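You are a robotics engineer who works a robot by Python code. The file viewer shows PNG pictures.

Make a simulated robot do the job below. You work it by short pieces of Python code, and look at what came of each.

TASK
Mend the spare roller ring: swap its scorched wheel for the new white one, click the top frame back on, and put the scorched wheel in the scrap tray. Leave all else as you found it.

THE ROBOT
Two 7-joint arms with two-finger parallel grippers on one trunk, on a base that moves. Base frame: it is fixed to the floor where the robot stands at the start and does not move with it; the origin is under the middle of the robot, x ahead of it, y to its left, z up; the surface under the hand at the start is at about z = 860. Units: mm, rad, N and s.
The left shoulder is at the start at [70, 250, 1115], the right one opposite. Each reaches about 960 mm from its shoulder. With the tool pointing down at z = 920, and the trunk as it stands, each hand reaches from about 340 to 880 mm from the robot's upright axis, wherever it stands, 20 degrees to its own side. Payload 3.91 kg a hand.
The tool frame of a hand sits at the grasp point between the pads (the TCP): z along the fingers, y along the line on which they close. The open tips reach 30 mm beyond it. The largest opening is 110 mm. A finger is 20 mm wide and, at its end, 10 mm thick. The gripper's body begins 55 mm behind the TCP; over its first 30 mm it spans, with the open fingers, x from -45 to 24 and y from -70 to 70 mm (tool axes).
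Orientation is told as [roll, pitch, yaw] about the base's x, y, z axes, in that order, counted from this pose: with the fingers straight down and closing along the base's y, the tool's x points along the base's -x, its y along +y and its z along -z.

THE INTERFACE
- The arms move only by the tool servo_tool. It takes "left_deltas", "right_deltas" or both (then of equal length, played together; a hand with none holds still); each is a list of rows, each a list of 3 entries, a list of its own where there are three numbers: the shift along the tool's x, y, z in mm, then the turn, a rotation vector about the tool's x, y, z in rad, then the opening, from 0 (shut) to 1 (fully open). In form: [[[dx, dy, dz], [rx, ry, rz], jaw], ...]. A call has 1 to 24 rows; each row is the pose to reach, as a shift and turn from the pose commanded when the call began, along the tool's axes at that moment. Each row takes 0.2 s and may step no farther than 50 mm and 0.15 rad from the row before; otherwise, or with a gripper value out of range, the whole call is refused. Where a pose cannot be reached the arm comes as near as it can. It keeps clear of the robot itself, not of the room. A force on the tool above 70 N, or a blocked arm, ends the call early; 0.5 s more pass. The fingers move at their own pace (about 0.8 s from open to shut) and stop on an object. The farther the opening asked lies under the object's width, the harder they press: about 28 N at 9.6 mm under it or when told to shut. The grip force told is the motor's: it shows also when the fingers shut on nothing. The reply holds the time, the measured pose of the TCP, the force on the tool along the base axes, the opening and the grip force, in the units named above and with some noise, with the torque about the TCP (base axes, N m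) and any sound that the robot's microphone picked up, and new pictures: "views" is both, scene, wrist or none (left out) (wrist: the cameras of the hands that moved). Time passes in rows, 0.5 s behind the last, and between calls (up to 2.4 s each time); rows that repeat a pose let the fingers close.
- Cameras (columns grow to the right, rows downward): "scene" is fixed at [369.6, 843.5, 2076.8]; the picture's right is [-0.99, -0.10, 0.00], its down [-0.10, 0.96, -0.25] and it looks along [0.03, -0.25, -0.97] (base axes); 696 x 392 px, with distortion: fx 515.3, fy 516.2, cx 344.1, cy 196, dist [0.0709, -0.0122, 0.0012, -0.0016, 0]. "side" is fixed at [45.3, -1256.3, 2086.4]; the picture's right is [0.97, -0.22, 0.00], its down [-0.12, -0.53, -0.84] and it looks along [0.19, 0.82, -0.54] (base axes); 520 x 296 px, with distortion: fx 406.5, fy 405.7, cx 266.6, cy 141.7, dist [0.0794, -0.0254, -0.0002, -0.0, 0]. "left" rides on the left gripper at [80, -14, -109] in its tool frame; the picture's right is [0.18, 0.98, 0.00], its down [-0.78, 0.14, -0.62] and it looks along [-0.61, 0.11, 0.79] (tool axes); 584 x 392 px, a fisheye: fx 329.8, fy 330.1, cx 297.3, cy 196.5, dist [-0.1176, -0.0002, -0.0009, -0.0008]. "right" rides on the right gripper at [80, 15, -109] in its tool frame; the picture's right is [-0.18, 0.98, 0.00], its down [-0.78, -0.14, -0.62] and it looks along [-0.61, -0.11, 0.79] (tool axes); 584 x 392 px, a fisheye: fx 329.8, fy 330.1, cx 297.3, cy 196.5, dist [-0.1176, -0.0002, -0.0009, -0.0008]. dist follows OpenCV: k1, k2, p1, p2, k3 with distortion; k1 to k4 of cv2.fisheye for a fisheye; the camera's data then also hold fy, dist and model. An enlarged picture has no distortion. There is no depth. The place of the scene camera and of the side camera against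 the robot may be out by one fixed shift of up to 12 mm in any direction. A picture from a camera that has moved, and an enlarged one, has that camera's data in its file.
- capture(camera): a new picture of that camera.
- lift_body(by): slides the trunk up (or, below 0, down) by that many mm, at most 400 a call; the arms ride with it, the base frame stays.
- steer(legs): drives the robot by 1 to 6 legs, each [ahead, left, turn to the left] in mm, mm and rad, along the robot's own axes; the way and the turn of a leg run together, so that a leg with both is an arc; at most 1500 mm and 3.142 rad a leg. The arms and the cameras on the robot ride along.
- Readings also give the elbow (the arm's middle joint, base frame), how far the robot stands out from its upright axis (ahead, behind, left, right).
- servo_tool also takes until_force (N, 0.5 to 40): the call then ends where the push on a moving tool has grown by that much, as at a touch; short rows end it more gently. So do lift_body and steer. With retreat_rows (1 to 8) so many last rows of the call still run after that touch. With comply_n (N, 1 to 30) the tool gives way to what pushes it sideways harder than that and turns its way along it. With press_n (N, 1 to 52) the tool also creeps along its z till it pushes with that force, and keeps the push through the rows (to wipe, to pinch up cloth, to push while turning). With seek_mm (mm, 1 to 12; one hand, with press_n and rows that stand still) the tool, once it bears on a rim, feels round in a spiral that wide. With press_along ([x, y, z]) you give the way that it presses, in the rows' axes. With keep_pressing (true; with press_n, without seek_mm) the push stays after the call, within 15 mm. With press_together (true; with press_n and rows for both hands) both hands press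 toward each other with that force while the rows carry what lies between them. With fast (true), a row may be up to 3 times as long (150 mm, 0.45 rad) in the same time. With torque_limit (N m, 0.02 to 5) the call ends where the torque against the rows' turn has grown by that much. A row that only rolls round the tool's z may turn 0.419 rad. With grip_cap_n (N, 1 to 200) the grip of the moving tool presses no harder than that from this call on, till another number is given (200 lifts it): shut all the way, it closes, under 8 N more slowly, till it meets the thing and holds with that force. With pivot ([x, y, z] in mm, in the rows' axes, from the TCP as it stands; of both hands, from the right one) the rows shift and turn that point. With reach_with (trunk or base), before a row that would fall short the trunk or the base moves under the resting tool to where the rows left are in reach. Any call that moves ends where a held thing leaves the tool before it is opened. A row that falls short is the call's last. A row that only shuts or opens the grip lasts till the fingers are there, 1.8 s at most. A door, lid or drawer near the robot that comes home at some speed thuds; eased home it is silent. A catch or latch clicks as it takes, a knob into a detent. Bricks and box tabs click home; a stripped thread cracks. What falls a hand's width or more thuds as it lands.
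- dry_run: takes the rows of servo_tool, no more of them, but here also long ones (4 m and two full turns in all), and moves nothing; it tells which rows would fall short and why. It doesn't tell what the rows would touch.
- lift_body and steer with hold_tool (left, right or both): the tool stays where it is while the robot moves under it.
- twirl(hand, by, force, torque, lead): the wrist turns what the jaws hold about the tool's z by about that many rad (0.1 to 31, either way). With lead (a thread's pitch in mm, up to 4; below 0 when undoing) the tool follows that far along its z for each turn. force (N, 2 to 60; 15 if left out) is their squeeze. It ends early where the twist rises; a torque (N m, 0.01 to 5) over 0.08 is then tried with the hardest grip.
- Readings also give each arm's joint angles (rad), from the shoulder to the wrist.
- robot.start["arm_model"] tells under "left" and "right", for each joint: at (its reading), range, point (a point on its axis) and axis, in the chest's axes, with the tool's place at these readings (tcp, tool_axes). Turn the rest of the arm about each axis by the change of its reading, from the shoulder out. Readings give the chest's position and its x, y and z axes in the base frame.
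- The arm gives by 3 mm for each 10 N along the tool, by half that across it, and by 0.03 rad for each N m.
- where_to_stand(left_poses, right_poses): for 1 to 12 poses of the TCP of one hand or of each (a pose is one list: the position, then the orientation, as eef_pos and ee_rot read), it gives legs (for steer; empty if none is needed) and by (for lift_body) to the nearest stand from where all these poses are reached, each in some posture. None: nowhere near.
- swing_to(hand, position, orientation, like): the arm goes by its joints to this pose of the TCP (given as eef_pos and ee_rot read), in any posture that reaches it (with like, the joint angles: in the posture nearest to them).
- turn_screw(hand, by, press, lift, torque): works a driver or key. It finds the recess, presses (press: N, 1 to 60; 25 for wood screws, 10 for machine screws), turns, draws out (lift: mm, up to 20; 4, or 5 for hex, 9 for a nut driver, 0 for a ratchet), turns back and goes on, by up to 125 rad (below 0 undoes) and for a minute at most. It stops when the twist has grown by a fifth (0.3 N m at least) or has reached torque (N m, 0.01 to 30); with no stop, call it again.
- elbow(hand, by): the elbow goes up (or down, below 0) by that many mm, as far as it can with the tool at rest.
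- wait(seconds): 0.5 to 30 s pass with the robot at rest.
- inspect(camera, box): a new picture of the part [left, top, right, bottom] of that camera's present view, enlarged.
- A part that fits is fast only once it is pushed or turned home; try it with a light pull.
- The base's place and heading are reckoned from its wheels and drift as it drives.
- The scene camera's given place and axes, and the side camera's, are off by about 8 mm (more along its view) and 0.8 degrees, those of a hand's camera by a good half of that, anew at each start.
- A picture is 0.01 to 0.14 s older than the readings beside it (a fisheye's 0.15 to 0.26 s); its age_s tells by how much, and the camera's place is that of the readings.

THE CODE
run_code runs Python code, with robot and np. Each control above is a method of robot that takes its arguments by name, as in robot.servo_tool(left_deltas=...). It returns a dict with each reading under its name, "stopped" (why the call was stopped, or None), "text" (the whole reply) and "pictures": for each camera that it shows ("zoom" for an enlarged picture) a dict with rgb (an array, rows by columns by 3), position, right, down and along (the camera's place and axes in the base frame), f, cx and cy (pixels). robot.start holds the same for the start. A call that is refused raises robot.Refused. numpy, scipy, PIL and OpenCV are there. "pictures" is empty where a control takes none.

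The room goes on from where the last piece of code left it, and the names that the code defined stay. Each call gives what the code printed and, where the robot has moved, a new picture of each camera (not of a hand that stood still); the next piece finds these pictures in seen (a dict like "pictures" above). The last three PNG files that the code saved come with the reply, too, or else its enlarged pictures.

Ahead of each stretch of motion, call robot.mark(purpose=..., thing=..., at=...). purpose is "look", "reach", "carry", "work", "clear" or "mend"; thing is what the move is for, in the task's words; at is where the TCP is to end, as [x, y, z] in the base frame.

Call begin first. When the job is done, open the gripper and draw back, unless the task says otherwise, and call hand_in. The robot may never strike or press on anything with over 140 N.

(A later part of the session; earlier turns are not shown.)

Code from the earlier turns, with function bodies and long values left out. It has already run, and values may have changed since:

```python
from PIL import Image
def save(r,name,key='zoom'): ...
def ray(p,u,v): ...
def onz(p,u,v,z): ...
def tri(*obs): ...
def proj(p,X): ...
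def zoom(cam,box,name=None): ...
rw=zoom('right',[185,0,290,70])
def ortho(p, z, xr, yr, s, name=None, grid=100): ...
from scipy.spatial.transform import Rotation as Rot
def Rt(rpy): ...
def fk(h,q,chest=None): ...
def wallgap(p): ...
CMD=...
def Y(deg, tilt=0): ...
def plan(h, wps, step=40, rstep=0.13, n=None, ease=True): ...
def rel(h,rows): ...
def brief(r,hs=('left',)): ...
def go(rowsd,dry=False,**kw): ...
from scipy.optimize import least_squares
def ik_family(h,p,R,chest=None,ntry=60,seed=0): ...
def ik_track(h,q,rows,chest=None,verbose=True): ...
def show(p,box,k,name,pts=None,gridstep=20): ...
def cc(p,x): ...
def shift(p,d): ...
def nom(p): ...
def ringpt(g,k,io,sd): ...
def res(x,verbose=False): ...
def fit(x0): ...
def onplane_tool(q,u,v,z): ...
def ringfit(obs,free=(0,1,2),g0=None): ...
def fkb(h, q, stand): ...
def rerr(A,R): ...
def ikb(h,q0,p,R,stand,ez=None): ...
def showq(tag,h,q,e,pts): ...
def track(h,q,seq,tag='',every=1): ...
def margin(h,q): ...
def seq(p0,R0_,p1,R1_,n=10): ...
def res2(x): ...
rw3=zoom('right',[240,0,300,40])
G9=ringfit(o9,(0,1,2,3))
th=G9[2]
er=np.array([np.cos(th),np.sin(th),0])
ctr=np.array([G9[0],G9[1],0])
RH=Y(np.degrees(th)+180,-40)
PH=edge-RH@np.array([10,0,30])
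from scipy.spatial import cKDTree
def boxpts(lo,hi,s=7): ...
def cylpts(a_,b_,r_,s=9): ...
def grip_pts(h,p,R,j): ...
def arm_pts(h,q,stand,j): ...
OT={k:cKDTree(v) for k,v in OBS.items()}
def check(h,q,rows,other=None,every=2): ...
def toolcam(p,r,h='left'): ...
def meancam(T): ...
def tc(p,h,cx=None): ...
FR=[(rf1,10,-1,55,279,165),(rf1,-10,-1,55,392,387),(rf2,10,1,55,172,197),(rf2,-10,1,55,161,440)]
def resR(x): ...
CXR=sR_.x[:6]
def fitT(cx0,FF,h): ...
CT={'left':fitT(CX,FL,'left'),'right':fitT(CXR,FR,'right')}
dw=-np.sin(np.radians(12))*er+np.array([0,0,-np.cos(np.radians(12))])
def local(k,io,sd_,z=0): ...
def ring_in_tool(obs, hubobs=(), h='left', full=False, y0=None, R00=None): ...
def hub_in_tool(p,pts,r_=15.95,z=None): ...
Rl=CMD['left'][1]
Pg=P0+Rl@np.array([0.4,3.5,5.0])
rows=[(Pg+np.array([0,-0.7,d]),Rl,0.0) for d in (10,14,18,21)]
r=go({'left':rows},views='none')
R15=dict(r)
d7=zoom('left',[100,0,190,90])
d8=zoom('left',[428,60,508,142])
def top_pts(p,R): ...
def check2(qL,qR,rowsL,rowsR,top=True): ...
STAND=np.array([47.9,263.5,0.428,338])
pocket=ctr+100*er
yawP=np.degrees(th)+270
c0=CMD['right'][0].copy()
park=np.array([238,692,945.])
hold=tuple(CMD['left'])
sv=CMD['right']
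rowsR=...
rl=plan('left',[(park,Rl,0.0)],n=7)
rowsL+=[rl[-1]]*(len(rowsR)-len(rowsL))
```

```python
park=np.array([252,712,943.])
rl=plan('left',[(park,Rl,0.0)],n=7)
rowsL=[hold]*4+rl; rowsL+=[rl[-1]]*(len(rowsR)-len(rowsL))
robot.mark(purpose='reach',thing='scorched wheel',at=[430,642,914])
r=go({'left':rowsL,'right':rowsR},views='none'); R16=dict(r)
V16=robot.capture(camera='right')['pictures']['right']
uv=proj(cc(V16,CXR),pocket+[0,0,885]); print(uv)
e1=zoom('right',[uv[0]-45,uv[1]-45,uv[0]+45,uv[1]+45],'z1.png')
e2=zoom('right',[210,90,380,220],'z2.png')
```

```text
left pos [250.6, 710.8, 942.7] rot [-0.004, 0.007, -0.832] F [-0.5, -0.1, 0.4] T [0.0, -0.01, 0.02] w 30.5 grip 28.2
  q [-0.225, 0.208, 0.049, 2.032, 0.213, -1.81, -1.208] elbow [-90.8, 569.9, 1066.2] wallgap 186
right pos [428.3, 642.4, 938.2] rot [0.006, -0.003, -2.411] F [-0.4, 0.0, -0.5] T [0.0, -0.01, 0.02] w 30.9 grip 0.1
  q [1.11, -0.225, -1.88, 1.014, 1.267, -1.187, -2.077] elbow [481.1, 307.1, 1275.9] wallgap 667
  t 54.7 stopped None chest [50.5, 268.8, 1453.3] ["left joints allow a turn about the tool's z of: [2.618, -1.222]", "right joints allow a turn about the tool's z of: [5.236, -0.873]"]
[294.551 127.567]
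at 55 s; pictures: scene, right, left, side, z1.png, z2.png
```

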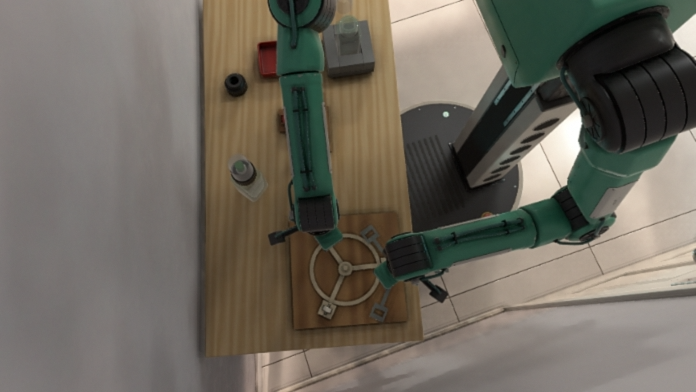

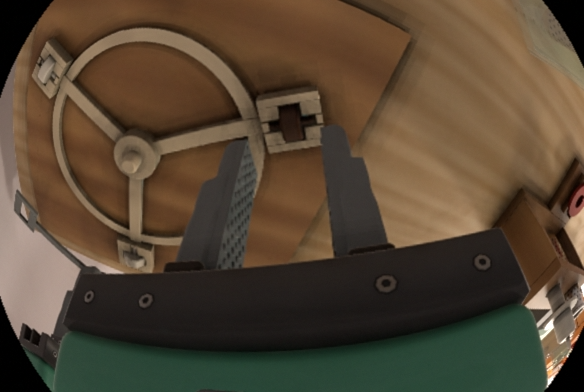

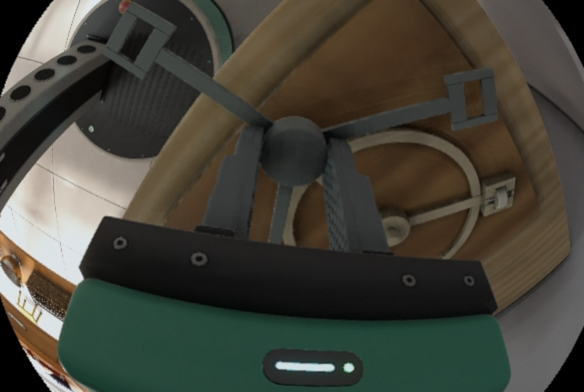

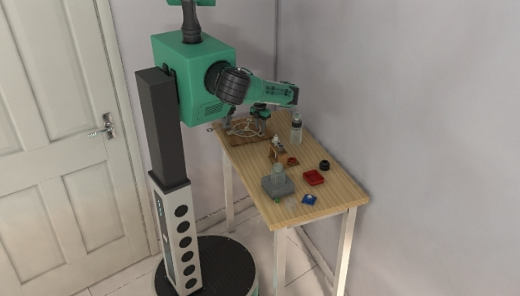

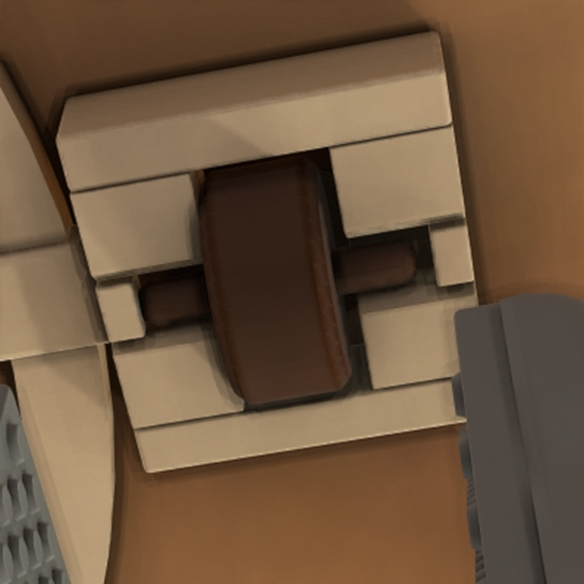

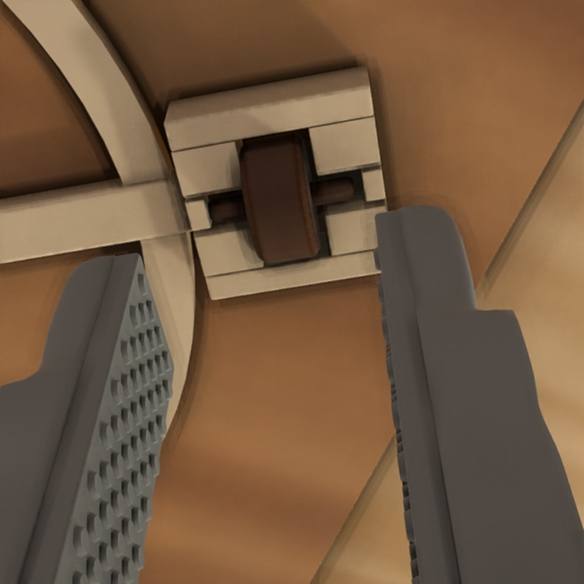

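```python
CMD['right'][0]=np.array(R16['right_eef_pos'],float)
e3=zoom('right',[18,30,88,105],'z1.png'); e4=zoom('right',[100,115,175,190],'z2.png')
FR+=[(e2,10,-1,15.45,141,254),(e2,-10,-1,15.45,174,372),(e2,10,1,15.45,376,214)]
print([(proj(tc(p,'right',CT['right']),(fx,sg*(hw+0.85),30))-(u,w)).round(0) for p,fx,sg,hw,u,w in FR])
q=tc(e1,'right',CT['right'])
names={'A':(57,140),'B':(445,70),'C':(146,472),'w1':(191,173),'w2':(331,147),'w3':(372,389),'s1':(70,192),'s2':(452,125),'s3':(134,431),'sl1':(346,237),'sl2':(359,297),'st1':(430,224),'st2':(440,286),'st3':(135,280),'st4':(145,335)}
for z in (54,56.4):
    print(z,{k:onplane_tool(q,*v,z)[:2].round(1).tolist() for k,v in names.items()})
qw=cc(e1,CXR); print({k:onz(qw,*names[k],881.8)[:2].round(1).tolist() for k in 'ABC'},[ringpt(G9,0,io,sd_).round(1) for io,sd_ in((0,1),(1,1),(0,-1))])
```

```text
[array([ 0., -8.]), array([3., 3.]), array([-1., -4.]), array([-2.,  9.]), array([-2., -4.]), array([ 1., -3.]), array([-2., -2.])]
54 {'A': [18.1, -13.0], 'B': [18.2, 18.2], 'C': [-12.9, -13.0], 'w1': [13.5, -3.1], 'w2': [13.7, 8.4], 'w3': [-8.3, 8.2], 's1': [13.7, -13.1], 's2': [13.7, 18.1], 's3': [-8.7, -13.1], 'sl1': [5.9, 8.3], 'sl2': [0.5, 8.5], 'st1': [5.8, 15.2], 'st2': [0.3, 15.3], 'st3': [5.3, -9.7], 'st4': [0.2, -10.0]}
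56.4 {'A': [17.2, -13.5], 'B': [17.3, 18.2], 'C': [-14.3, -13.5], 'w1': [12.6, -3.4], 'w2': [12.7, 8.2], 'w3': [-9.5, 8.0], 's1': [12.7, -13.6], 's2': [12.8, 18.1], 's3': [-10.0, -13.6], 'sl1': [4.9, 8.1], 'sl2': [-0.7, 8.3], 'st1': [4.8, 15.2], 'st2': [-0.9, 15.3], 'st3': [4.2, -10.1], 'st4': [-0.9, -10.4]}
{'A': [431.3, 665.9], 'B': [452.4, 642.4], 'C': [407.9, 644.9]} [array([430.8, 665. , 884.5]), array([452.2, 641.5, 884.5]), array([407.3, 643.7, 884.5])]
at 55 s; pictures: z1.png, z2.png
```

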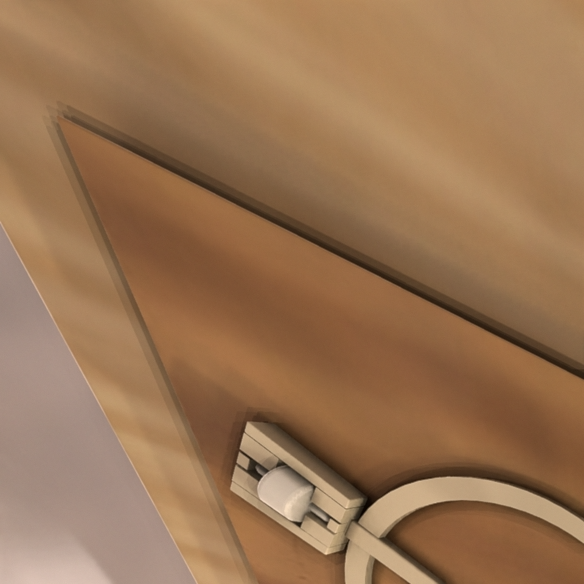

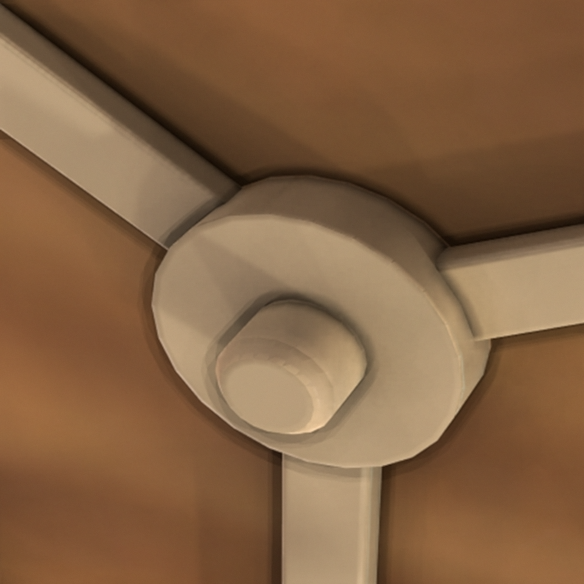

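```python
Rr=CMD['right'][1]; P0=CMD['right'][0].copy()
Pw=P0+Rr@np.array([1.5,2.3,24.3])
rows=[(P0+Rr@np.array([1.0,1.5,9]),Rr,0.24),(P0+Rr@np.array([1.5,2.3,18]),Rr,0.2),(P0+Rr@np.array([1.5,2.3,23]),Rr,0.18),(Pw,Rr,0.18)]
r=go({'right':rows},views='none'); R17=dict(r)
e5=zoom('right',[235,105,355,225],'z1.png')
```

```text
right pos [431.4, 642.2, 913.5] rot [0.005, -0.003, -2.405] F [-0.6, 0.0, 0.8] T [-0.01, -0.01, 0.02] w 20.1 grip 0.0
  q [1.068, -0.237, -1.887, 0.946, 1.255, -1.154, -2.124] elbow [469.4, 304.3, 1262.9] wallgap 664
  t 56.4 stopped None chest [50.5, 268.8, 1453.3] ["right joints allow a turn about the tool's z of: [5.236, -0.873]"]
at 56 s; pictures: scene, right, side, z1.png
```

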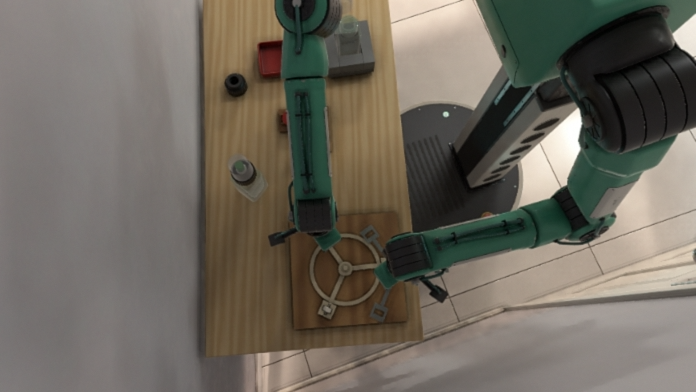

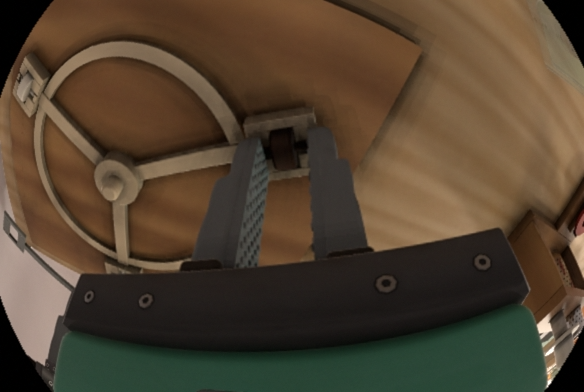

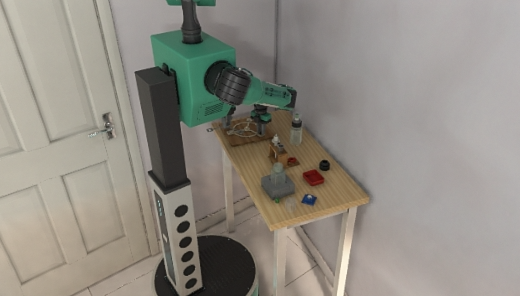

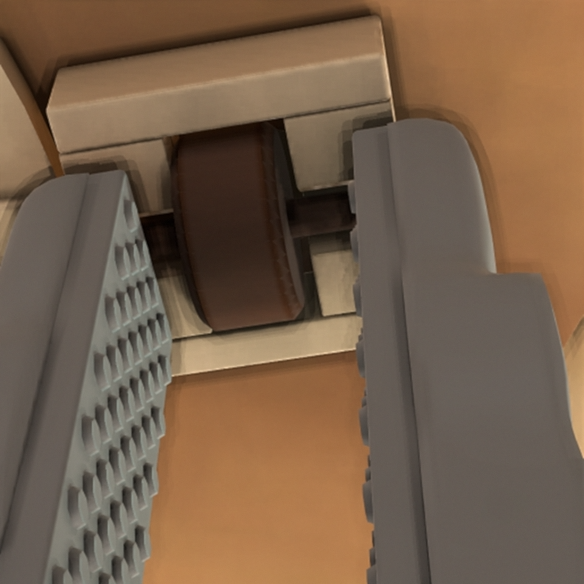

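```python
q=tc(e5,'right',CT['right'])
names={'A':(47,111),'B':(385,54),'w1':(165,137),'w2':(284,117),'s1':(60,154),'s2':(391,100),'sl1':(300,191),'sl2':(309,238),'far':(260,362),'w3':(322,318)}
for z in (30.5,32,33.5):
    print(z,{k:onplane_tool(q,*v,z)[:2].round(1).tolist() for k,v in names.items()})
print('wheel edges',[onplane_tool(q,u,v,22)[:2].round(1) for u,v in ((182,240),(283,225))])
```

```text
30.5 {'A': [16.4, -16.5], 'B': [16.4, 14.9], 'w1': [12.0, -6.4], 'w2': [12.0, 4.8], 's1': [12.0, -16.5], 's2': [11.9, 14.8], 'sl1': [4.2, 4.9], 'sl2': [-1.0, 4.9], 'far': [-14.5, -2.6], 'w3': [-10.3, 4.6]}
32 {'A': [15.8, -16.9], 'B': [15.8, 14.8], 'w1': [11.3, -6.7], 'w2': [11.3, 4.7], 's1': [11.3, -16.9], 's2': [11.2, 14.7], 'sl1': [3.4, 4.8], 'sl2': [-1.8, 4.7], 'far': [-15.5, -2.9], 'w3': [-11.3, 4.4]}
33.5 {'A': [15.1, -17.3], 'B': [15.1, 14.8], 'w1': [10.5, -7.0], 'w2': [10.6, 4.5], 's1': [10.6, -17.3], 's2': [10.5, 14.7], 'sl1': [2.6, 4.6], 'sl2': [-2.7, 4.6], 'far': [-16.5, -3.1], 'w3': [-12.2, 4.3]}
wheel edges [array([ 5.7, -5.7]), array([5.6, 3.6])]
at 56 s; pictures: none, as the robot has not moved
```

```python
Pw=CMD['right'][0]+Rr@np.array([0,-1.0,0.4])
r=go({'right':[(Pw,Rr,0.13),(Pw,Rr,0.0),(Pw,Rr,0.0)]},views='none'); R18=dict(r)
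e6=zoom('right',[235,105,355,225])
robot.mark(purpose='carry',thing='scorched wheel',at=[400,545,903])
r=go({'right':[(Pw+[0,0,d],Rr,0.0) for d in (3,9,18,26)]},views='none'); R19=dict(r)
e7=zoom('right',[235,105,355,225]); e8=zoom('right',[240,70,350,180],'z2.png')
Image.fromarray(np.hstack([e6['rgb'],e7['rgb']]).astype(np.uint8)).save('z1.png')
```

```text
right pos [430.9, 643.4, 913.3] rot [0.007, -0.005, -2.405] F [0.1, -0.4, 2.4] T [-0.08, 0.0, 0.01] w 8.9 grip 28.4
  q [1.066, -0.244, -1.887, 0.935, 1.257, -1.155, -2.129] elbow [468.9, 308.3, 1263.0] wallgap 660
  t 57.3 stopped None chest [50.3, 268.5, 1453.4] ["right joints allow a turn about the tool's z of: [5.236, -0.873]"]
right pos [430.1, 641.9, 940.1] rot [0.005, -0.005, -2.405] F [0.0, -0.3, -0.4] T [-0.01, 0.02, -0.02] w 8.9 grip 27.5
  q [1.107, -0.218, -1.864, 1.018, 1.26, -1.196, -2.093] elbow [484.8, 304.0, 1275.3] wallgap 671
  t 58.5 stopped None chest [50.6, 268.7, 1453.3] ["right joints allow a turn about the tool's z of: [5.236, -0.873]"]
at 59 s; pictures: scene, right, side, z2.png, z1.png
```

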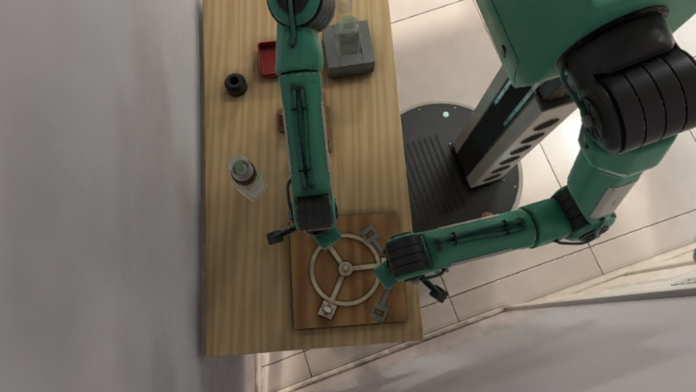

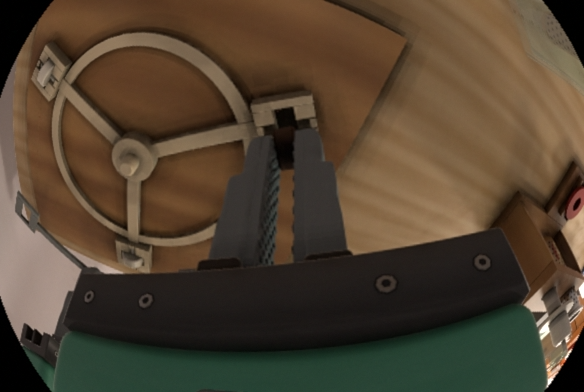

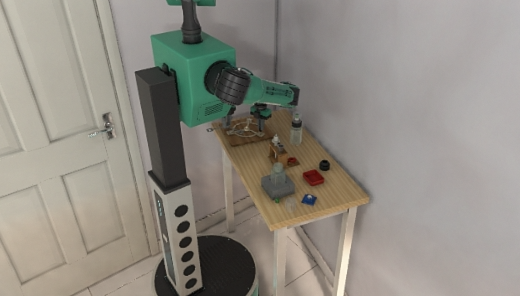

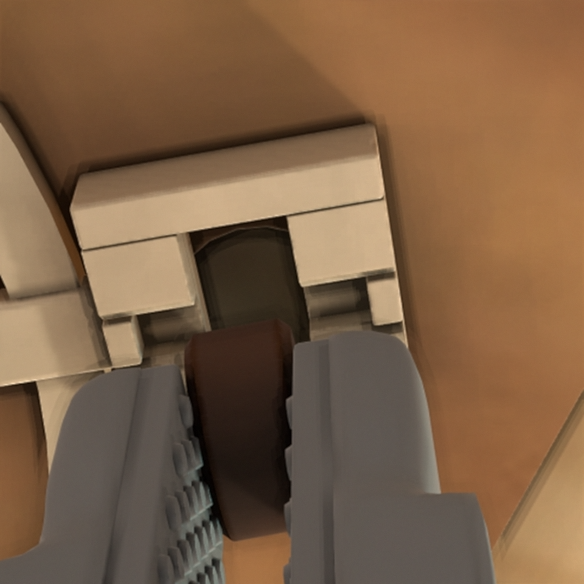

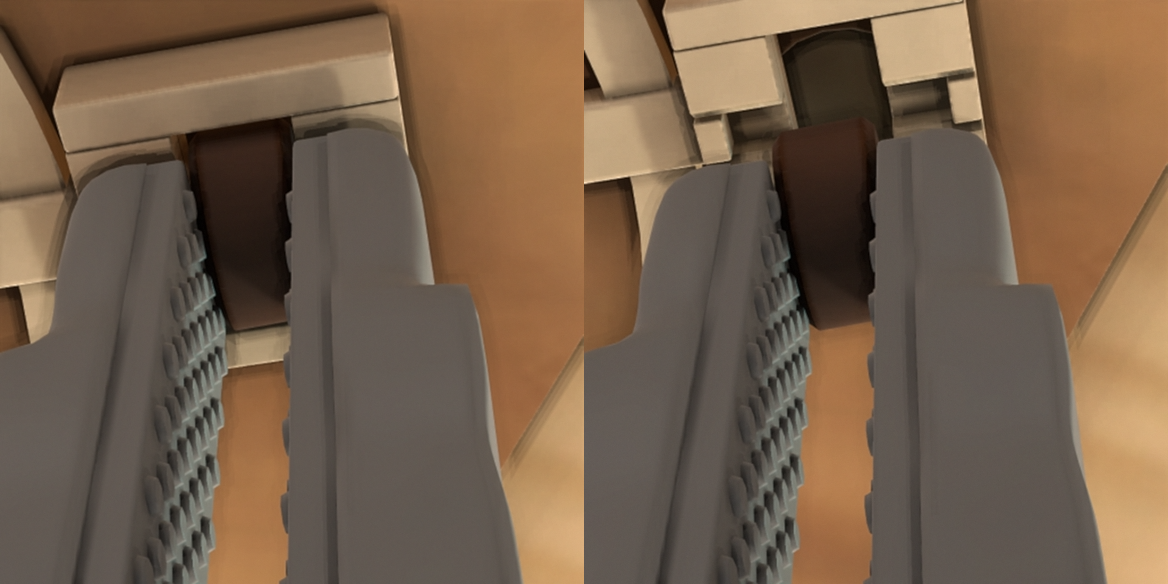

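```python
qL=np.array(R19['left_joint angles']); qR=np.array(R19['right_joint angles'])
Lp=np.vstack([arm_pts('left',qL,STAND,0.29),top_pts(CMD['left'][0],CMD['left'][1])])
tmp=np.array([402,545,903.])
rows=plan('right',[(tmp+[4,22,30],Y(204),0.0),(tmp+[0,0,7],Y(200),0.0)],step=30)
qq=check('right',qR,rows,Lp)
r=go({'right':rows},views='none')
P0=CMD['right'][0].copy()
r=go({'right':[(P0-[0,0,d],Y(200),0.0) for d in (2,3.5,4.5,5.5,6.5,7.5,8.5,9.5,10.5)]},views='none',until_force=2.5); R20=dict(r)
e9=zoom('right',[235,105,355,225],'z1.png'); zoom('side',[245,120,295,160],'z2.png');
```

```text
right clearances {'tall': (45, 4), 'rack': (35, 4), 'bottle': (173, 4), 'cup': (999, 0), 'cap': (999, 0), 'other': (49, 0)} end q [ 1.05 -0.   -1.9   1.36  1.09 -1.18 -1.52] elbow [ 519.  226. 1249.] err 0.0
right pos [403.0, 546.0, 911.2] rot [0.005, 0.0, -2.794] F [-0.5, 0.9, -0.2] T [-0.03, 0.02, 0.03] w 8.9 grip 27.9
  q [1.066, -0.007, -1.922, 1.374, 1.1, -1.176, -1.497] elbow [522.6, 230.7, 1256.1] wallgap 753
  t 60.1 stopped None chest [50.7, 268.7, 1453.3] ["right joints allow a turn about the tool's z of: [5.061, -1.571]"]
right pos [402.7, 546.1, 904.5] rot [0.005, -0.002, -2.792] F [0.2, 0.8, 0.3] T [-0.02, -0.02, 0.04] w 8.8 grip 28.2
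  q [1.056, -0.01, -1.925, 1.356, 1.096, -1.169, -1.506] elbow [517.2, 227.8, 1249.5] wallgap 754
  t 62.2 stopped stopped in row 8 (right hand): the force on the tool changed by as much as was asked; the commanded pose now lies on the row's line, as far along as the tool got chest [50.8, 268.7, 1453.2] ["right joints allow a turn about the tool's z of: [5.061, -1.571]", "stopped in row 8 (right hand): the force on the tool changed by as much as was asked; the commanded pose now lies on the row's line, as far along as the tool got"]
at 62 s; pictures: scene, right, side, z1.png, z2.png
```

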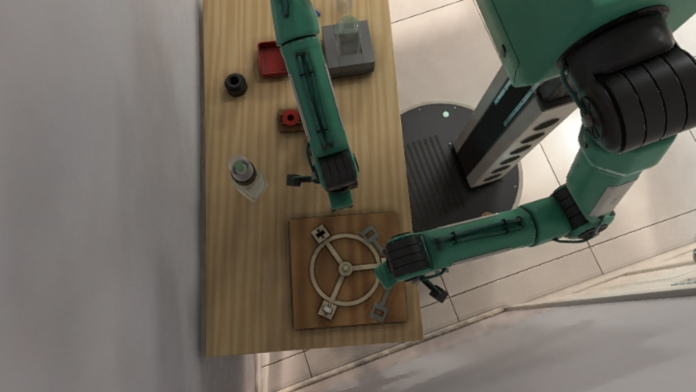

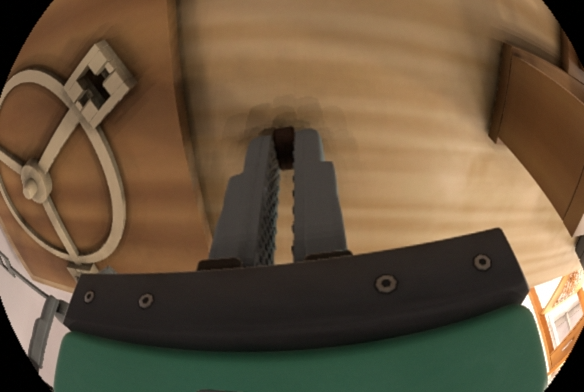

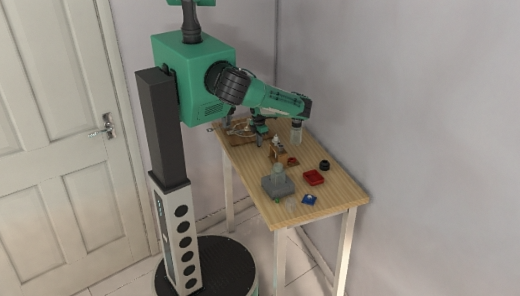

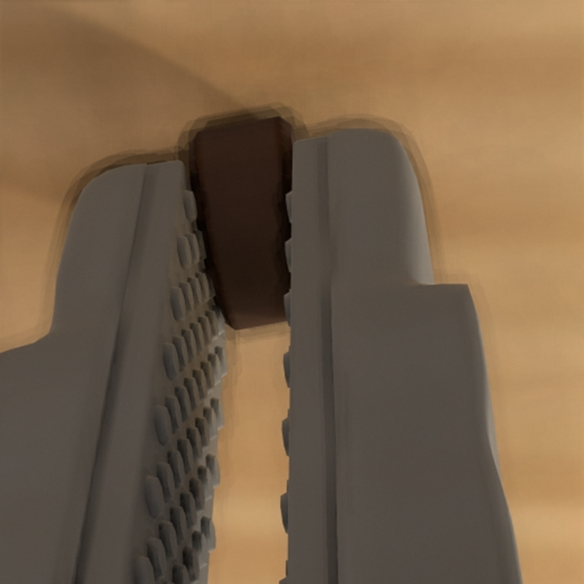

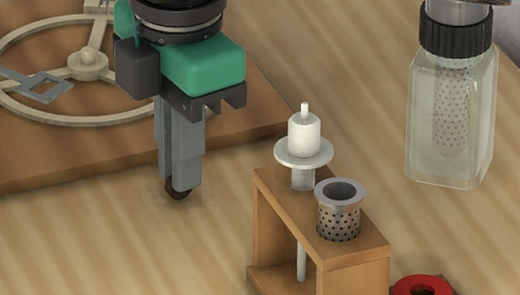

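```python
tmpP=np.array(R20['right_eef_pos']); CMD['right'][1]=Y(200)
A_=cc(rw,CXR); B_=cc(rw3,CXR)
print('wheel',tri((A_,285,275),(B_,297,132)))
cs=[(208,96),(428,215),(360,425),(153,333)]
for nm,u1,u2 in (('c1',(208,96),(257,10)),('c3',(360,428),(338,246)),('c4',(153,333),(206,172))): print(nm,tri((A_,)+u1,(B_,)+u2))
for z in (878,882,886,890):
    P=np.array([onz(A_,u,v,z) for u,v in cs]); d=(P[2]-P[3]); print(z,P.mean(0).round(1),np.linalg.norm(P[2]-P[3]).round(1),np.linalg.norm(P[0]-P[3]).round(1),np.degrees(np.arctan2(d[1],d[0])).round(1),np.degrees(np.arctan2(*(P[3]-P[0])[1::-1])).round(1))
```

```text
wheel (array([536.4,  61.6, 880.7]), [0.0, 0.0])
c1 (array([514.3,  58.3, 882.1]), [0.2, 0.2])
c3 (array([558.8,  65.3, 875.1]), [0.1, 0.1])
c4 (array([539.9,  40.2, 882.1]), [0.1, 0.1])
878 [536.5  61.5 878. ] 32.3 31.8 56.9 -35.2
882 [536.1  62.4 882. ] 31.8 31.3 56.9 -35.2
886 [535.8  63.3 886. ] 31.2 30.7 56.9 -35.2
890 [535.5  64.2 890. ] 30.7 30.2 56.9 -35.2
at 62 s; pictures: none, as the robot has not moved
```

```python
P0=CMD['right'][0].copy()
robot.mark(purpose='clear',thing='scorched wheel',at=(P0+[0,0,25]).round().tolist())
r=go({'right':[(P0,Y(200),0.14),(P0,Y(200),0.22),(P0+[0,0,8],Y(200),0.24),(P0+[0,0,25],Y(200),0.26)]},views='none'); R21=dict(r)
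e10=zoom('right',[235,85,355,205],'z1.png')
nw=np.array([539,67,880.])
rows=plan('right',[((404,530,1030),Y(194),0.28),((440,420,1095),Y(180),0.28),((505,230,1075),Y(160),0.28),(nw+[-3,15,105],Y(148),0.28),(nw+[0,0,62],Y(146),0.28)],step=46); print(len(rows))
qq=check('right',np.array(r['right_joint angles']),rows,Lp)
go({'right':rows},dry=True)
```

```text
right pos [402.9, 545.0, 928.1] rot [0.003, 0.0, -2.793] F [0.8, -0.2, 0.6] T [0.01, -0.02, 0.0] w 29.1 grip 0.1
  q [1.089, 0.009, -1.904, 1.421, 1.108, -1.203, -1.485] elbow [527.4, 221.0, 1260.4] wallgap 764
  t 63.9 stopped None chest [50.8, 268.6, 1453.2] ["right joints allow a turn about the tool's z of: [5.061, -1.571]"]
18
right clearances {'tall': (60, 0), 'rack': (35, 4), 'bottle': (61, 11), 'cup': (63, 17), 'cap': (180, 12), 'other': (79, 0)} end q [ 1.04  1.21 -1.92  1.98  0.95 -0.91 -1.1 ] elbow [ 487. -215. 1367.] err 0.0
every row is in reach
at 64 s; pictures: scene, right, side, z1.png
```

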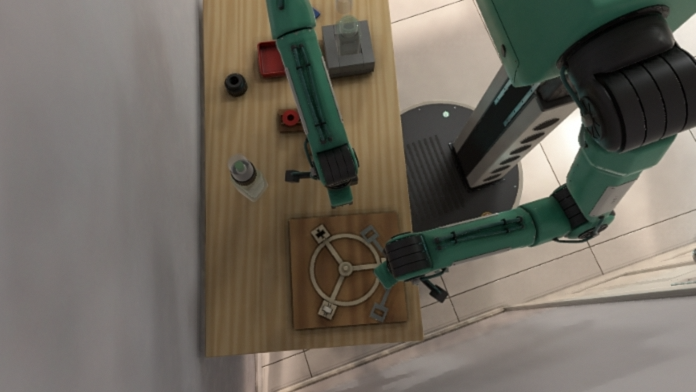

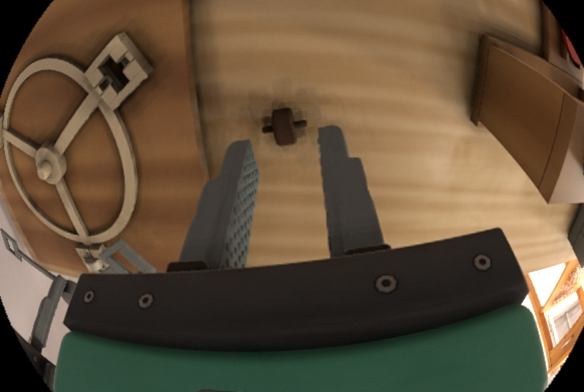

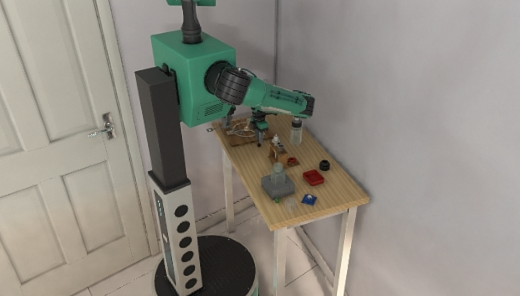

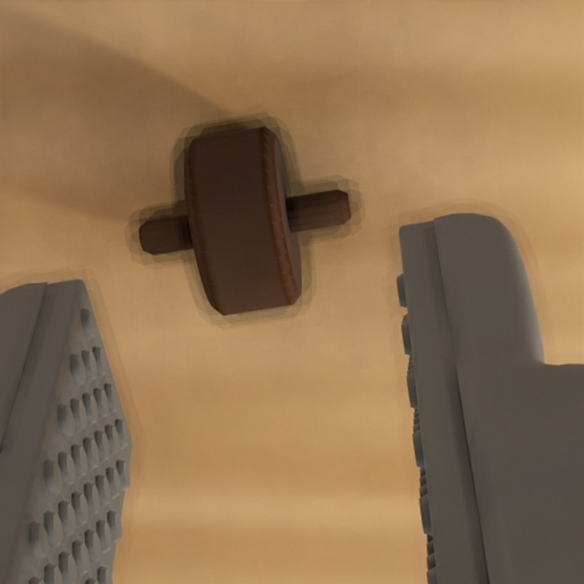

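```python
robot.mark(purpose='reach',thing='new white wheel',at=[539,67,912])
r=go({'right':rows+[rows[-1]]},views='none'); brief(r,('left',)); R22=dict(r)
g1=zoom('right',[243,78,343,178],'z1.png')
zoom('scene',[305,150,365,215],'z2.png');
```

```text
right pos [538.8, 65.0, 942.5] rot [-0.002, 0.003, 2.545] F [0.0, 0.0, 0.2] T [0.01, -0.01, 0.01] w 31.2 grip 0.0
  q [1.051, 1.22, -1.936, 1.99, 0.944, -0.915, -1.094] elbow [484.1, -218.4, 1368.2] wallgap 1143
  t 68.7 stopped None chest [50.1, 265.5, 1452.2] ["right joints allow a turn about the tool's z of: [4.189, -2.094]"]
left pos [250.0, 708.8, 942.1] rot [-0.004, 0.009, -0.832] F [0.8, -0.3, -0.4] T [0.01, 0.0, 0.0] w 30.5 grip 28.0
  q [-0.222, 0.199, 0.056, 2.03, 0.206, -1.813, -1.218] elbow [-87.4, 567.0, 1065.9] wallgap 190
  t 68.7 stopped None chest [50.1, 265.5, 1452.2] ["right joints allow a turn about the tool's z of: [4.189, -2.094]"]
at 69 s; pictures: scene, right, side, z1.png, z2.png
```

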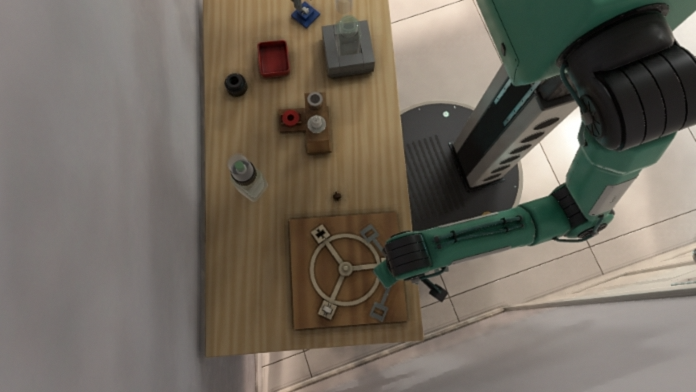

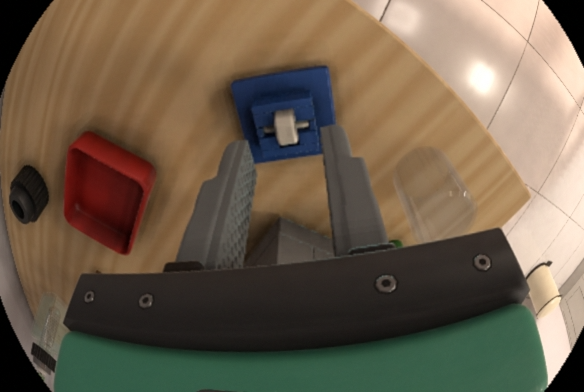

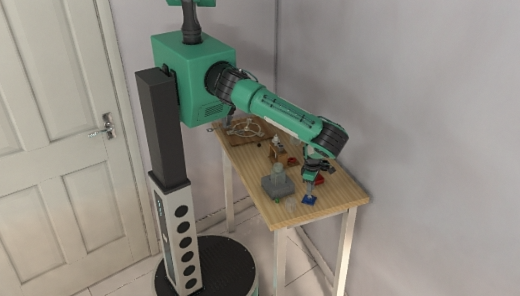

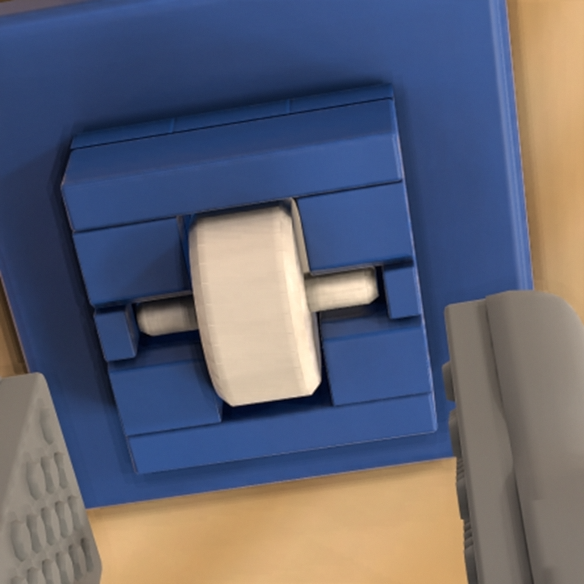

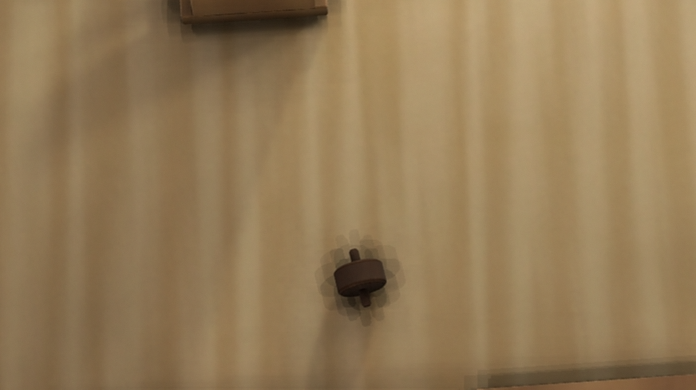

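```python
def pocket_fit(p,obs,h='right',z0=50):
    # obs: (x,y,u,v) on the pocket's top face, tool-like axes
    q=tc(p,h,CT[h])
    def f(y):
        c_,s_=np.cos(y[3]),np.sin(y[3])
        return np.concatenate([proj(q,(y[0]+c_*x-s_*yy,y[1]+s_*x+c_*yy,y[2]))-(u,v) for x,yy,u,v in obs])
    s=least_squares(f,[0,0,z0,0]); print('pocket in tool',s.x[:3].round(2),'deg',np.degrees(s.x[3]).round(2),'rms px',np.sqrt(np.mean(s.fun**2)).round(1)); return s.x
H=15.85; Wx=11.3; Wy=5.75
print('ring pocket at e1'); pocket_fit(e1,[(H,-H,57,140),(H,H,445,70),(-H,-H,146,472),(Wx,-Wy,191,173),(Wx,Wy,331,147),(-Wx,Wy,372,389),(Wx,-H,70,192),(Wx,H,452,125),(-Wx,-H,134,431)])
print('cradle'); y=pocket_fit(g1,[(H,-H,62,184),(H,H,397,131),(-H,-H,138,473),(-H,H,437,430),(Wx,-Wy,177,216),(Wx,Wy,295,197),(-Wx,Wy,333,405),(-Wx,-Wy,221,423),(Wx,-H,72,233),(Wx,H,402,180),(-Wx,-H,127,437),(-Wx,H,431,391)])
q=tc(g1,'right',CT['right'])
print('axle ends',[onplane_tool(q,u,v,y[2]+3)[:2].round(1) for u,v in ((137,319),(377,284))])
q=tc(e1,'right',CT['right']); print('old axle ends',[onplane_tool(q,u,v,56.4+3)[:2].round(1) for u,v in ((142,305),(417,261))])
```

```text
ring pocket at e1
pocket in tool [ 1.33  2.31 56.71] deg -0.1 rms px 1.1
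cradle
pocket in tool [-3.06 -1.98 60.66] deg 0.77 rms px 1.0
axle ends [array([ -2.9, -14.4]), array([-3.4,  9.9])]
old axle ends [array([  0.5, -10.6]), array([ 0.3, 13.6])]
at 69 s; pictures: none, as the robot has not moved
```

```python
Rr=CMD['right'][1]; P0=CMD['right'][0].copy(); Rn=Rr@Rot.from_rotvec([0,0,y[3]]).as_matrix()
Pn=P0+Rr@np.array([-3.06,-2.2,28.6])
rows=[(P0+Rr@np.array([-2,-1.5,11]),Rn,0.24),(P0+Rr@np.array([-3.06,-2.2,21]),Rn,0.2),(P0+Rr@np.array([-3.06,-2.2,27]),Rn,0.18),(Pn,Rn,0.18)]
r=go({'right':rows},views='none'); R23=dict(r)
g2=zoom('right',[235,105,355,225],'z1.png')
```

```text
right pos [537.1, 67.7, 914.1] rot [0.002, 0.001, 2.539] F [0.2, -0.9, 0.5] T [-0.02, 0.0, 0.0] w 19.3 grip 0.0
  q [1.004, 1.168, -1.937, 1.927, 0.918, -0.873, -1.065] elbow [491.8, -202.6, 1354.9] wallgap 1132
  t 70.2 stopped None chest [50.0, 265.5, 1452.2] ["right joints allow a turn about the tool's z of: [4.189, -2.094]"]
at 70 s; pictures: scene, right, side, z1.png
```

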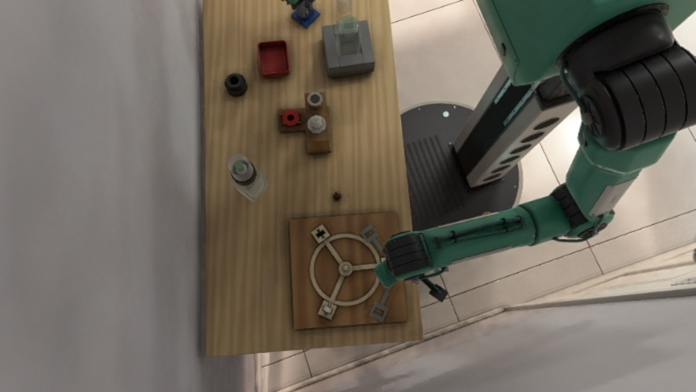

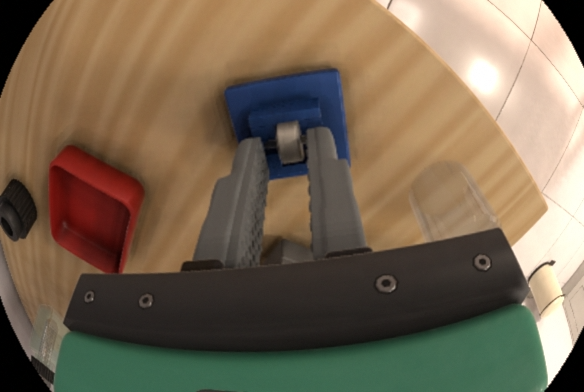

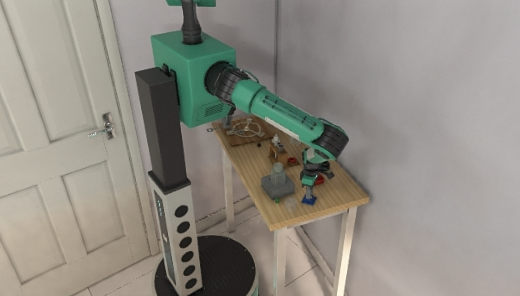

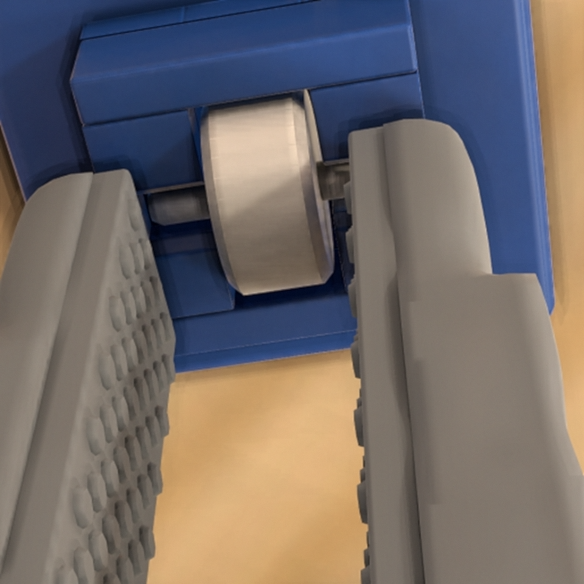

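```python
y=pocket_fit(g2,[(H,-H,71,83),(H,H,411,25),(Wx,-Wy,188,108),(Wx,Wy,308,89),(-Wx,-Wy,236,311),(Wx,-H,82,126),(Wx,H,417,72)],z0=32)
y5=pocket_fit(e5,[(H,-H,47,111),(H,H,385,54),(Wx,-Wy,165,137),(Wx,Wy,284,117),(-Wx,Wy,322,318),(Wx,-H,60,154),(Wx,H,391,100)],z0=32)
y6=pocket_fit(e6,[(H,-H,53,107),(H,H,392,50),(Wx,-H,65,153),(Wx,H,398,98)],z0=32)
print(CMD['right'][0],R23['right_eef_pos'],g2['position'],g1['position'])
```

```text
pocket in tool [ 1.9   1.58 32.92] deg 0.15 rms px 0.7
pocket in tool [-0.25 -1.17 32.44] deg 0.21 rms px 0.7
pocket in tool [ 0.23 -0.39 31.71] deg 0.01 rms px 0.8
[537.693  70.535 913.4  ] [537.1, 67.7, 914.1] [ 595.1   10.3 1023.1] [ 597.2    8.8 1051.7]
at 70 s; pictures: none, as the robot has not moved
```

```python
Rn=CMD['right'][1]; Pn=CMD['right'][0]+Rn@np.array([1.8,1.3,1.0])
r=go({'right':[(Pn,Rn,0.16),(Pn,Rn,0.14),(Pn,Rn,0.0),(Pn,Rn,0.0)]},views='none'); R24=dict(r)
g3=zoom('right',[235,105,355,225])
robot.mark(purpose='carry',thing='new white wheel',at=[431,643,913])
r=go({'right':[(Pn+[0,0,d],Rn,0.0) for d in (3,9,20,34)]},views='none'); R25=dict(r)
g4=zoom('right',[235,105,355,225])
Image.fromarray(np.hstack([g3['rgb'],g4['rgb']]).astype(np.uint8)).save('z1.png')
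zoom('side',[290,175,330,210],'z2.png');
```

```text
right pos [537.8, 66.9, 912.3] rot [0.003, -0.002, 2.537] F [-0.7, -0.5, 0.3] T [-0.01, 0.0, -0.02] w 8.9 grip 28.0
  q [1.002, 1.169, -1.939, 1.922, 0.925, -0.867, -1.073] elbow [492.0, -204.0, 1353.0] wallgap 1134
  t 71.5 stopped None chest [50.1, 265.5, 1452.2] ["right joints allow a turn about the tool's z of: [4.189, -2.094]"]
right pos [537.2, 68.3, 946.4] rot [0.003, -0.002, 2.536] F [-0.2, -0.4, -0.5] T [-0.02, -0.03, 0.0] w 8.9 grip 28.4
  q [1.044, 1.223, -1.916, 2.002, 0.955, -0.927, -1.091] elbow [483.6, -214.1, 1364.3] wallgap 1139
  t 72.7 stopped None chest [49.8, 265.4, 1452.2] ["right joints allow a turn about the tool's z of: [4.189, -2.094]"]
at 73 s; pictures: scene, right, side, z1.png, z2.png
```

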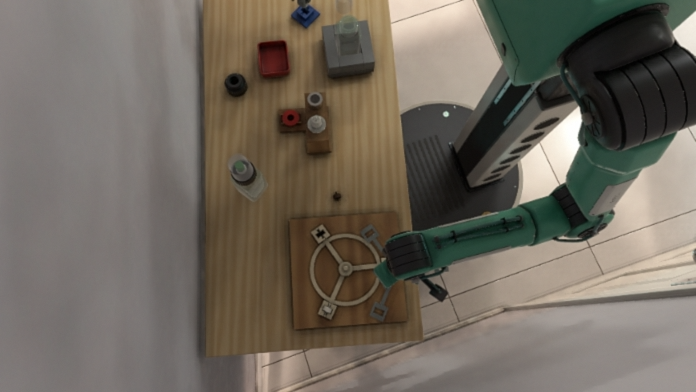

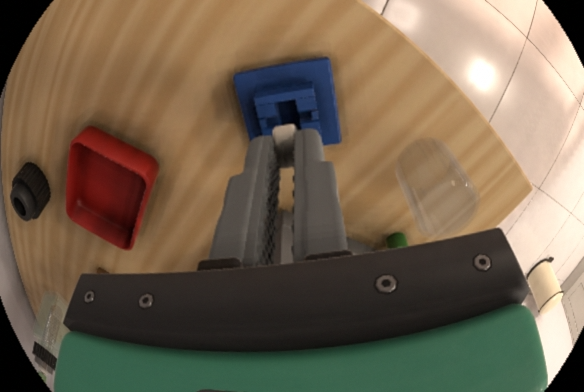

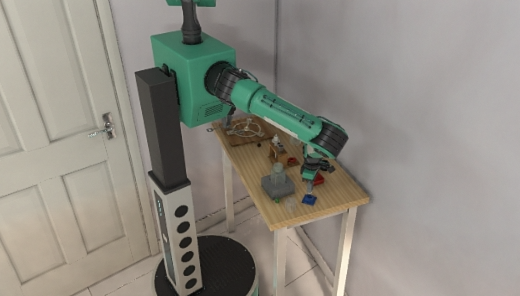

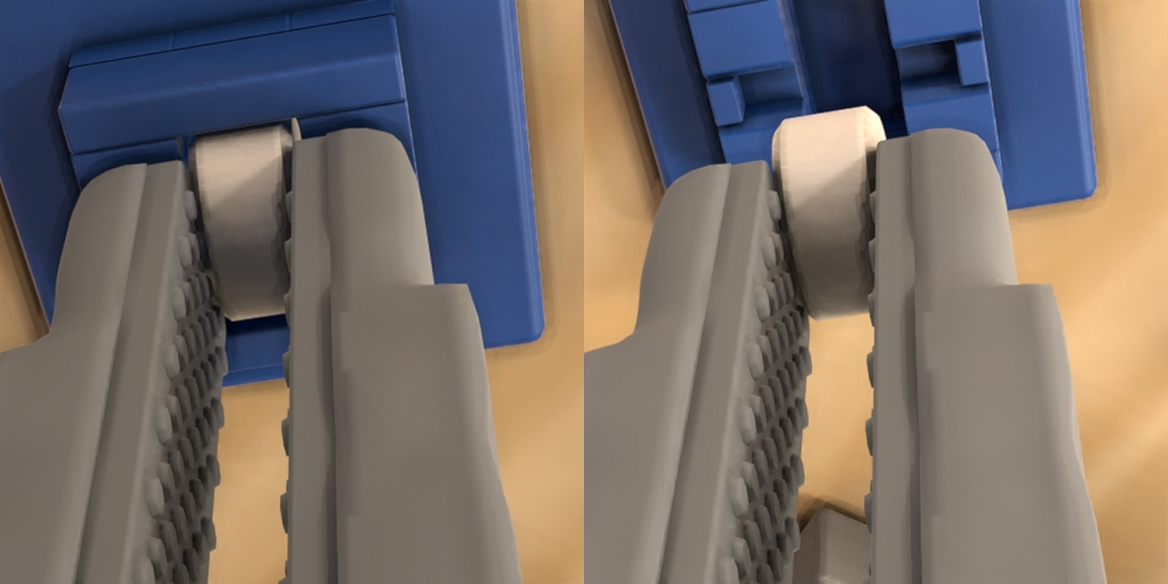

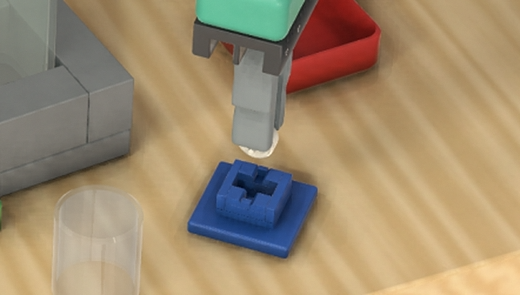

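```python
yc=pocket_fit(g3,[(H,-H,59,113),(H,H,399,54),(Wx,-H,71,155),(Wx,H,405,101),(Wx,-Wy,177,137),(Wx,Wy,297,118)],z0=32)
tray1=zoom('right',[55,115,170,260])
CMD['right'][0]=CMD['right'][0]+0.5*(np.array(R25['right_eef_pos'])-CMD['right'][0])
pk=np.array([430.6,643.0,913.3])
rows=plan('right',[((528,130,1030),Y(152),0.0),((490,290,1092),Y(170),0.0),((448,470,1092),Y(195),0.0),(pk+[0,-35,105],Y(215),0.0),(pk+[0,-2,42],Y(yawP),0.0),(pk+[0,0,20],Y(yawP),0.0)],step=44); print(len(rows))
qq=check('right',np.array(R25['right_joint angles']),rows,Lp)
go({'right':rows},dry=True)
```

```text
pocket in tool [-0.06  0.19 31.39] deg -0.06 rms px 0.7
20
right clearances {'tall': (84, 18), 'rack': (42, 10), 'bottle': (59, 0), 'cup': (77, 0), 'cap': (188, 0), 'other': (47, 17)} end q [ 1.09 -0.23 -1.86  0.98  1.26 -1.18 -2.11] elbow [ 478.  306. 1270.] err 0.0
every row is in reach
at 73 s; pictures: scene, side, 187_zoom.png
```

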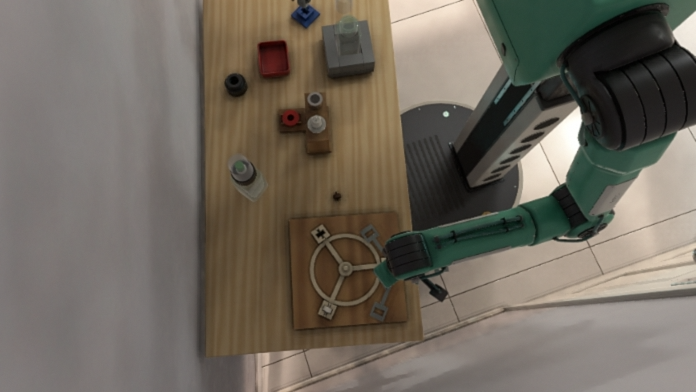

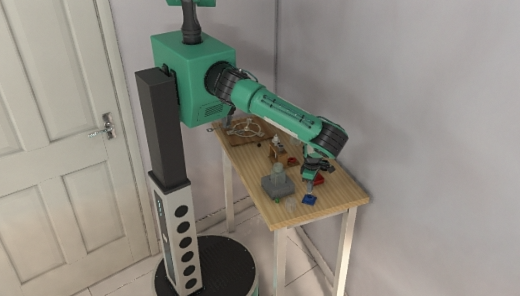

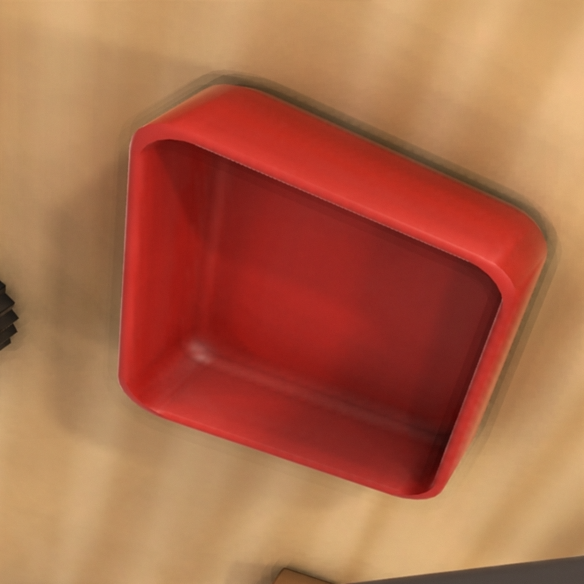

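```python
r=go({'right':rows+[rows[-1]]},views='none'); R26=dict(r)
g5=zoom('right',[235,80,355,200],'z1.png')
```

```text
right pos [430.5, 643.9, 933.5] rot [-0.001, 0.0, -2.408] F [0.9, 0.1, 0.4] T [-0.02, 0.0, -0.01] w 8.9 grip 27.5
  q [1.087, -0.222, -1.864, 0.995, 1.244, -1.18, -2.1] elbow [480.1, 305.2, 1266.7] wallgap 668
  t 77.8 stopped None chest [49.9, 269.2, 1454.9] ["right joints allow a turn about the tool's z of: [5.236, -0.873]"]
at 78 s; pictures: scene, right, side, z1.png
```

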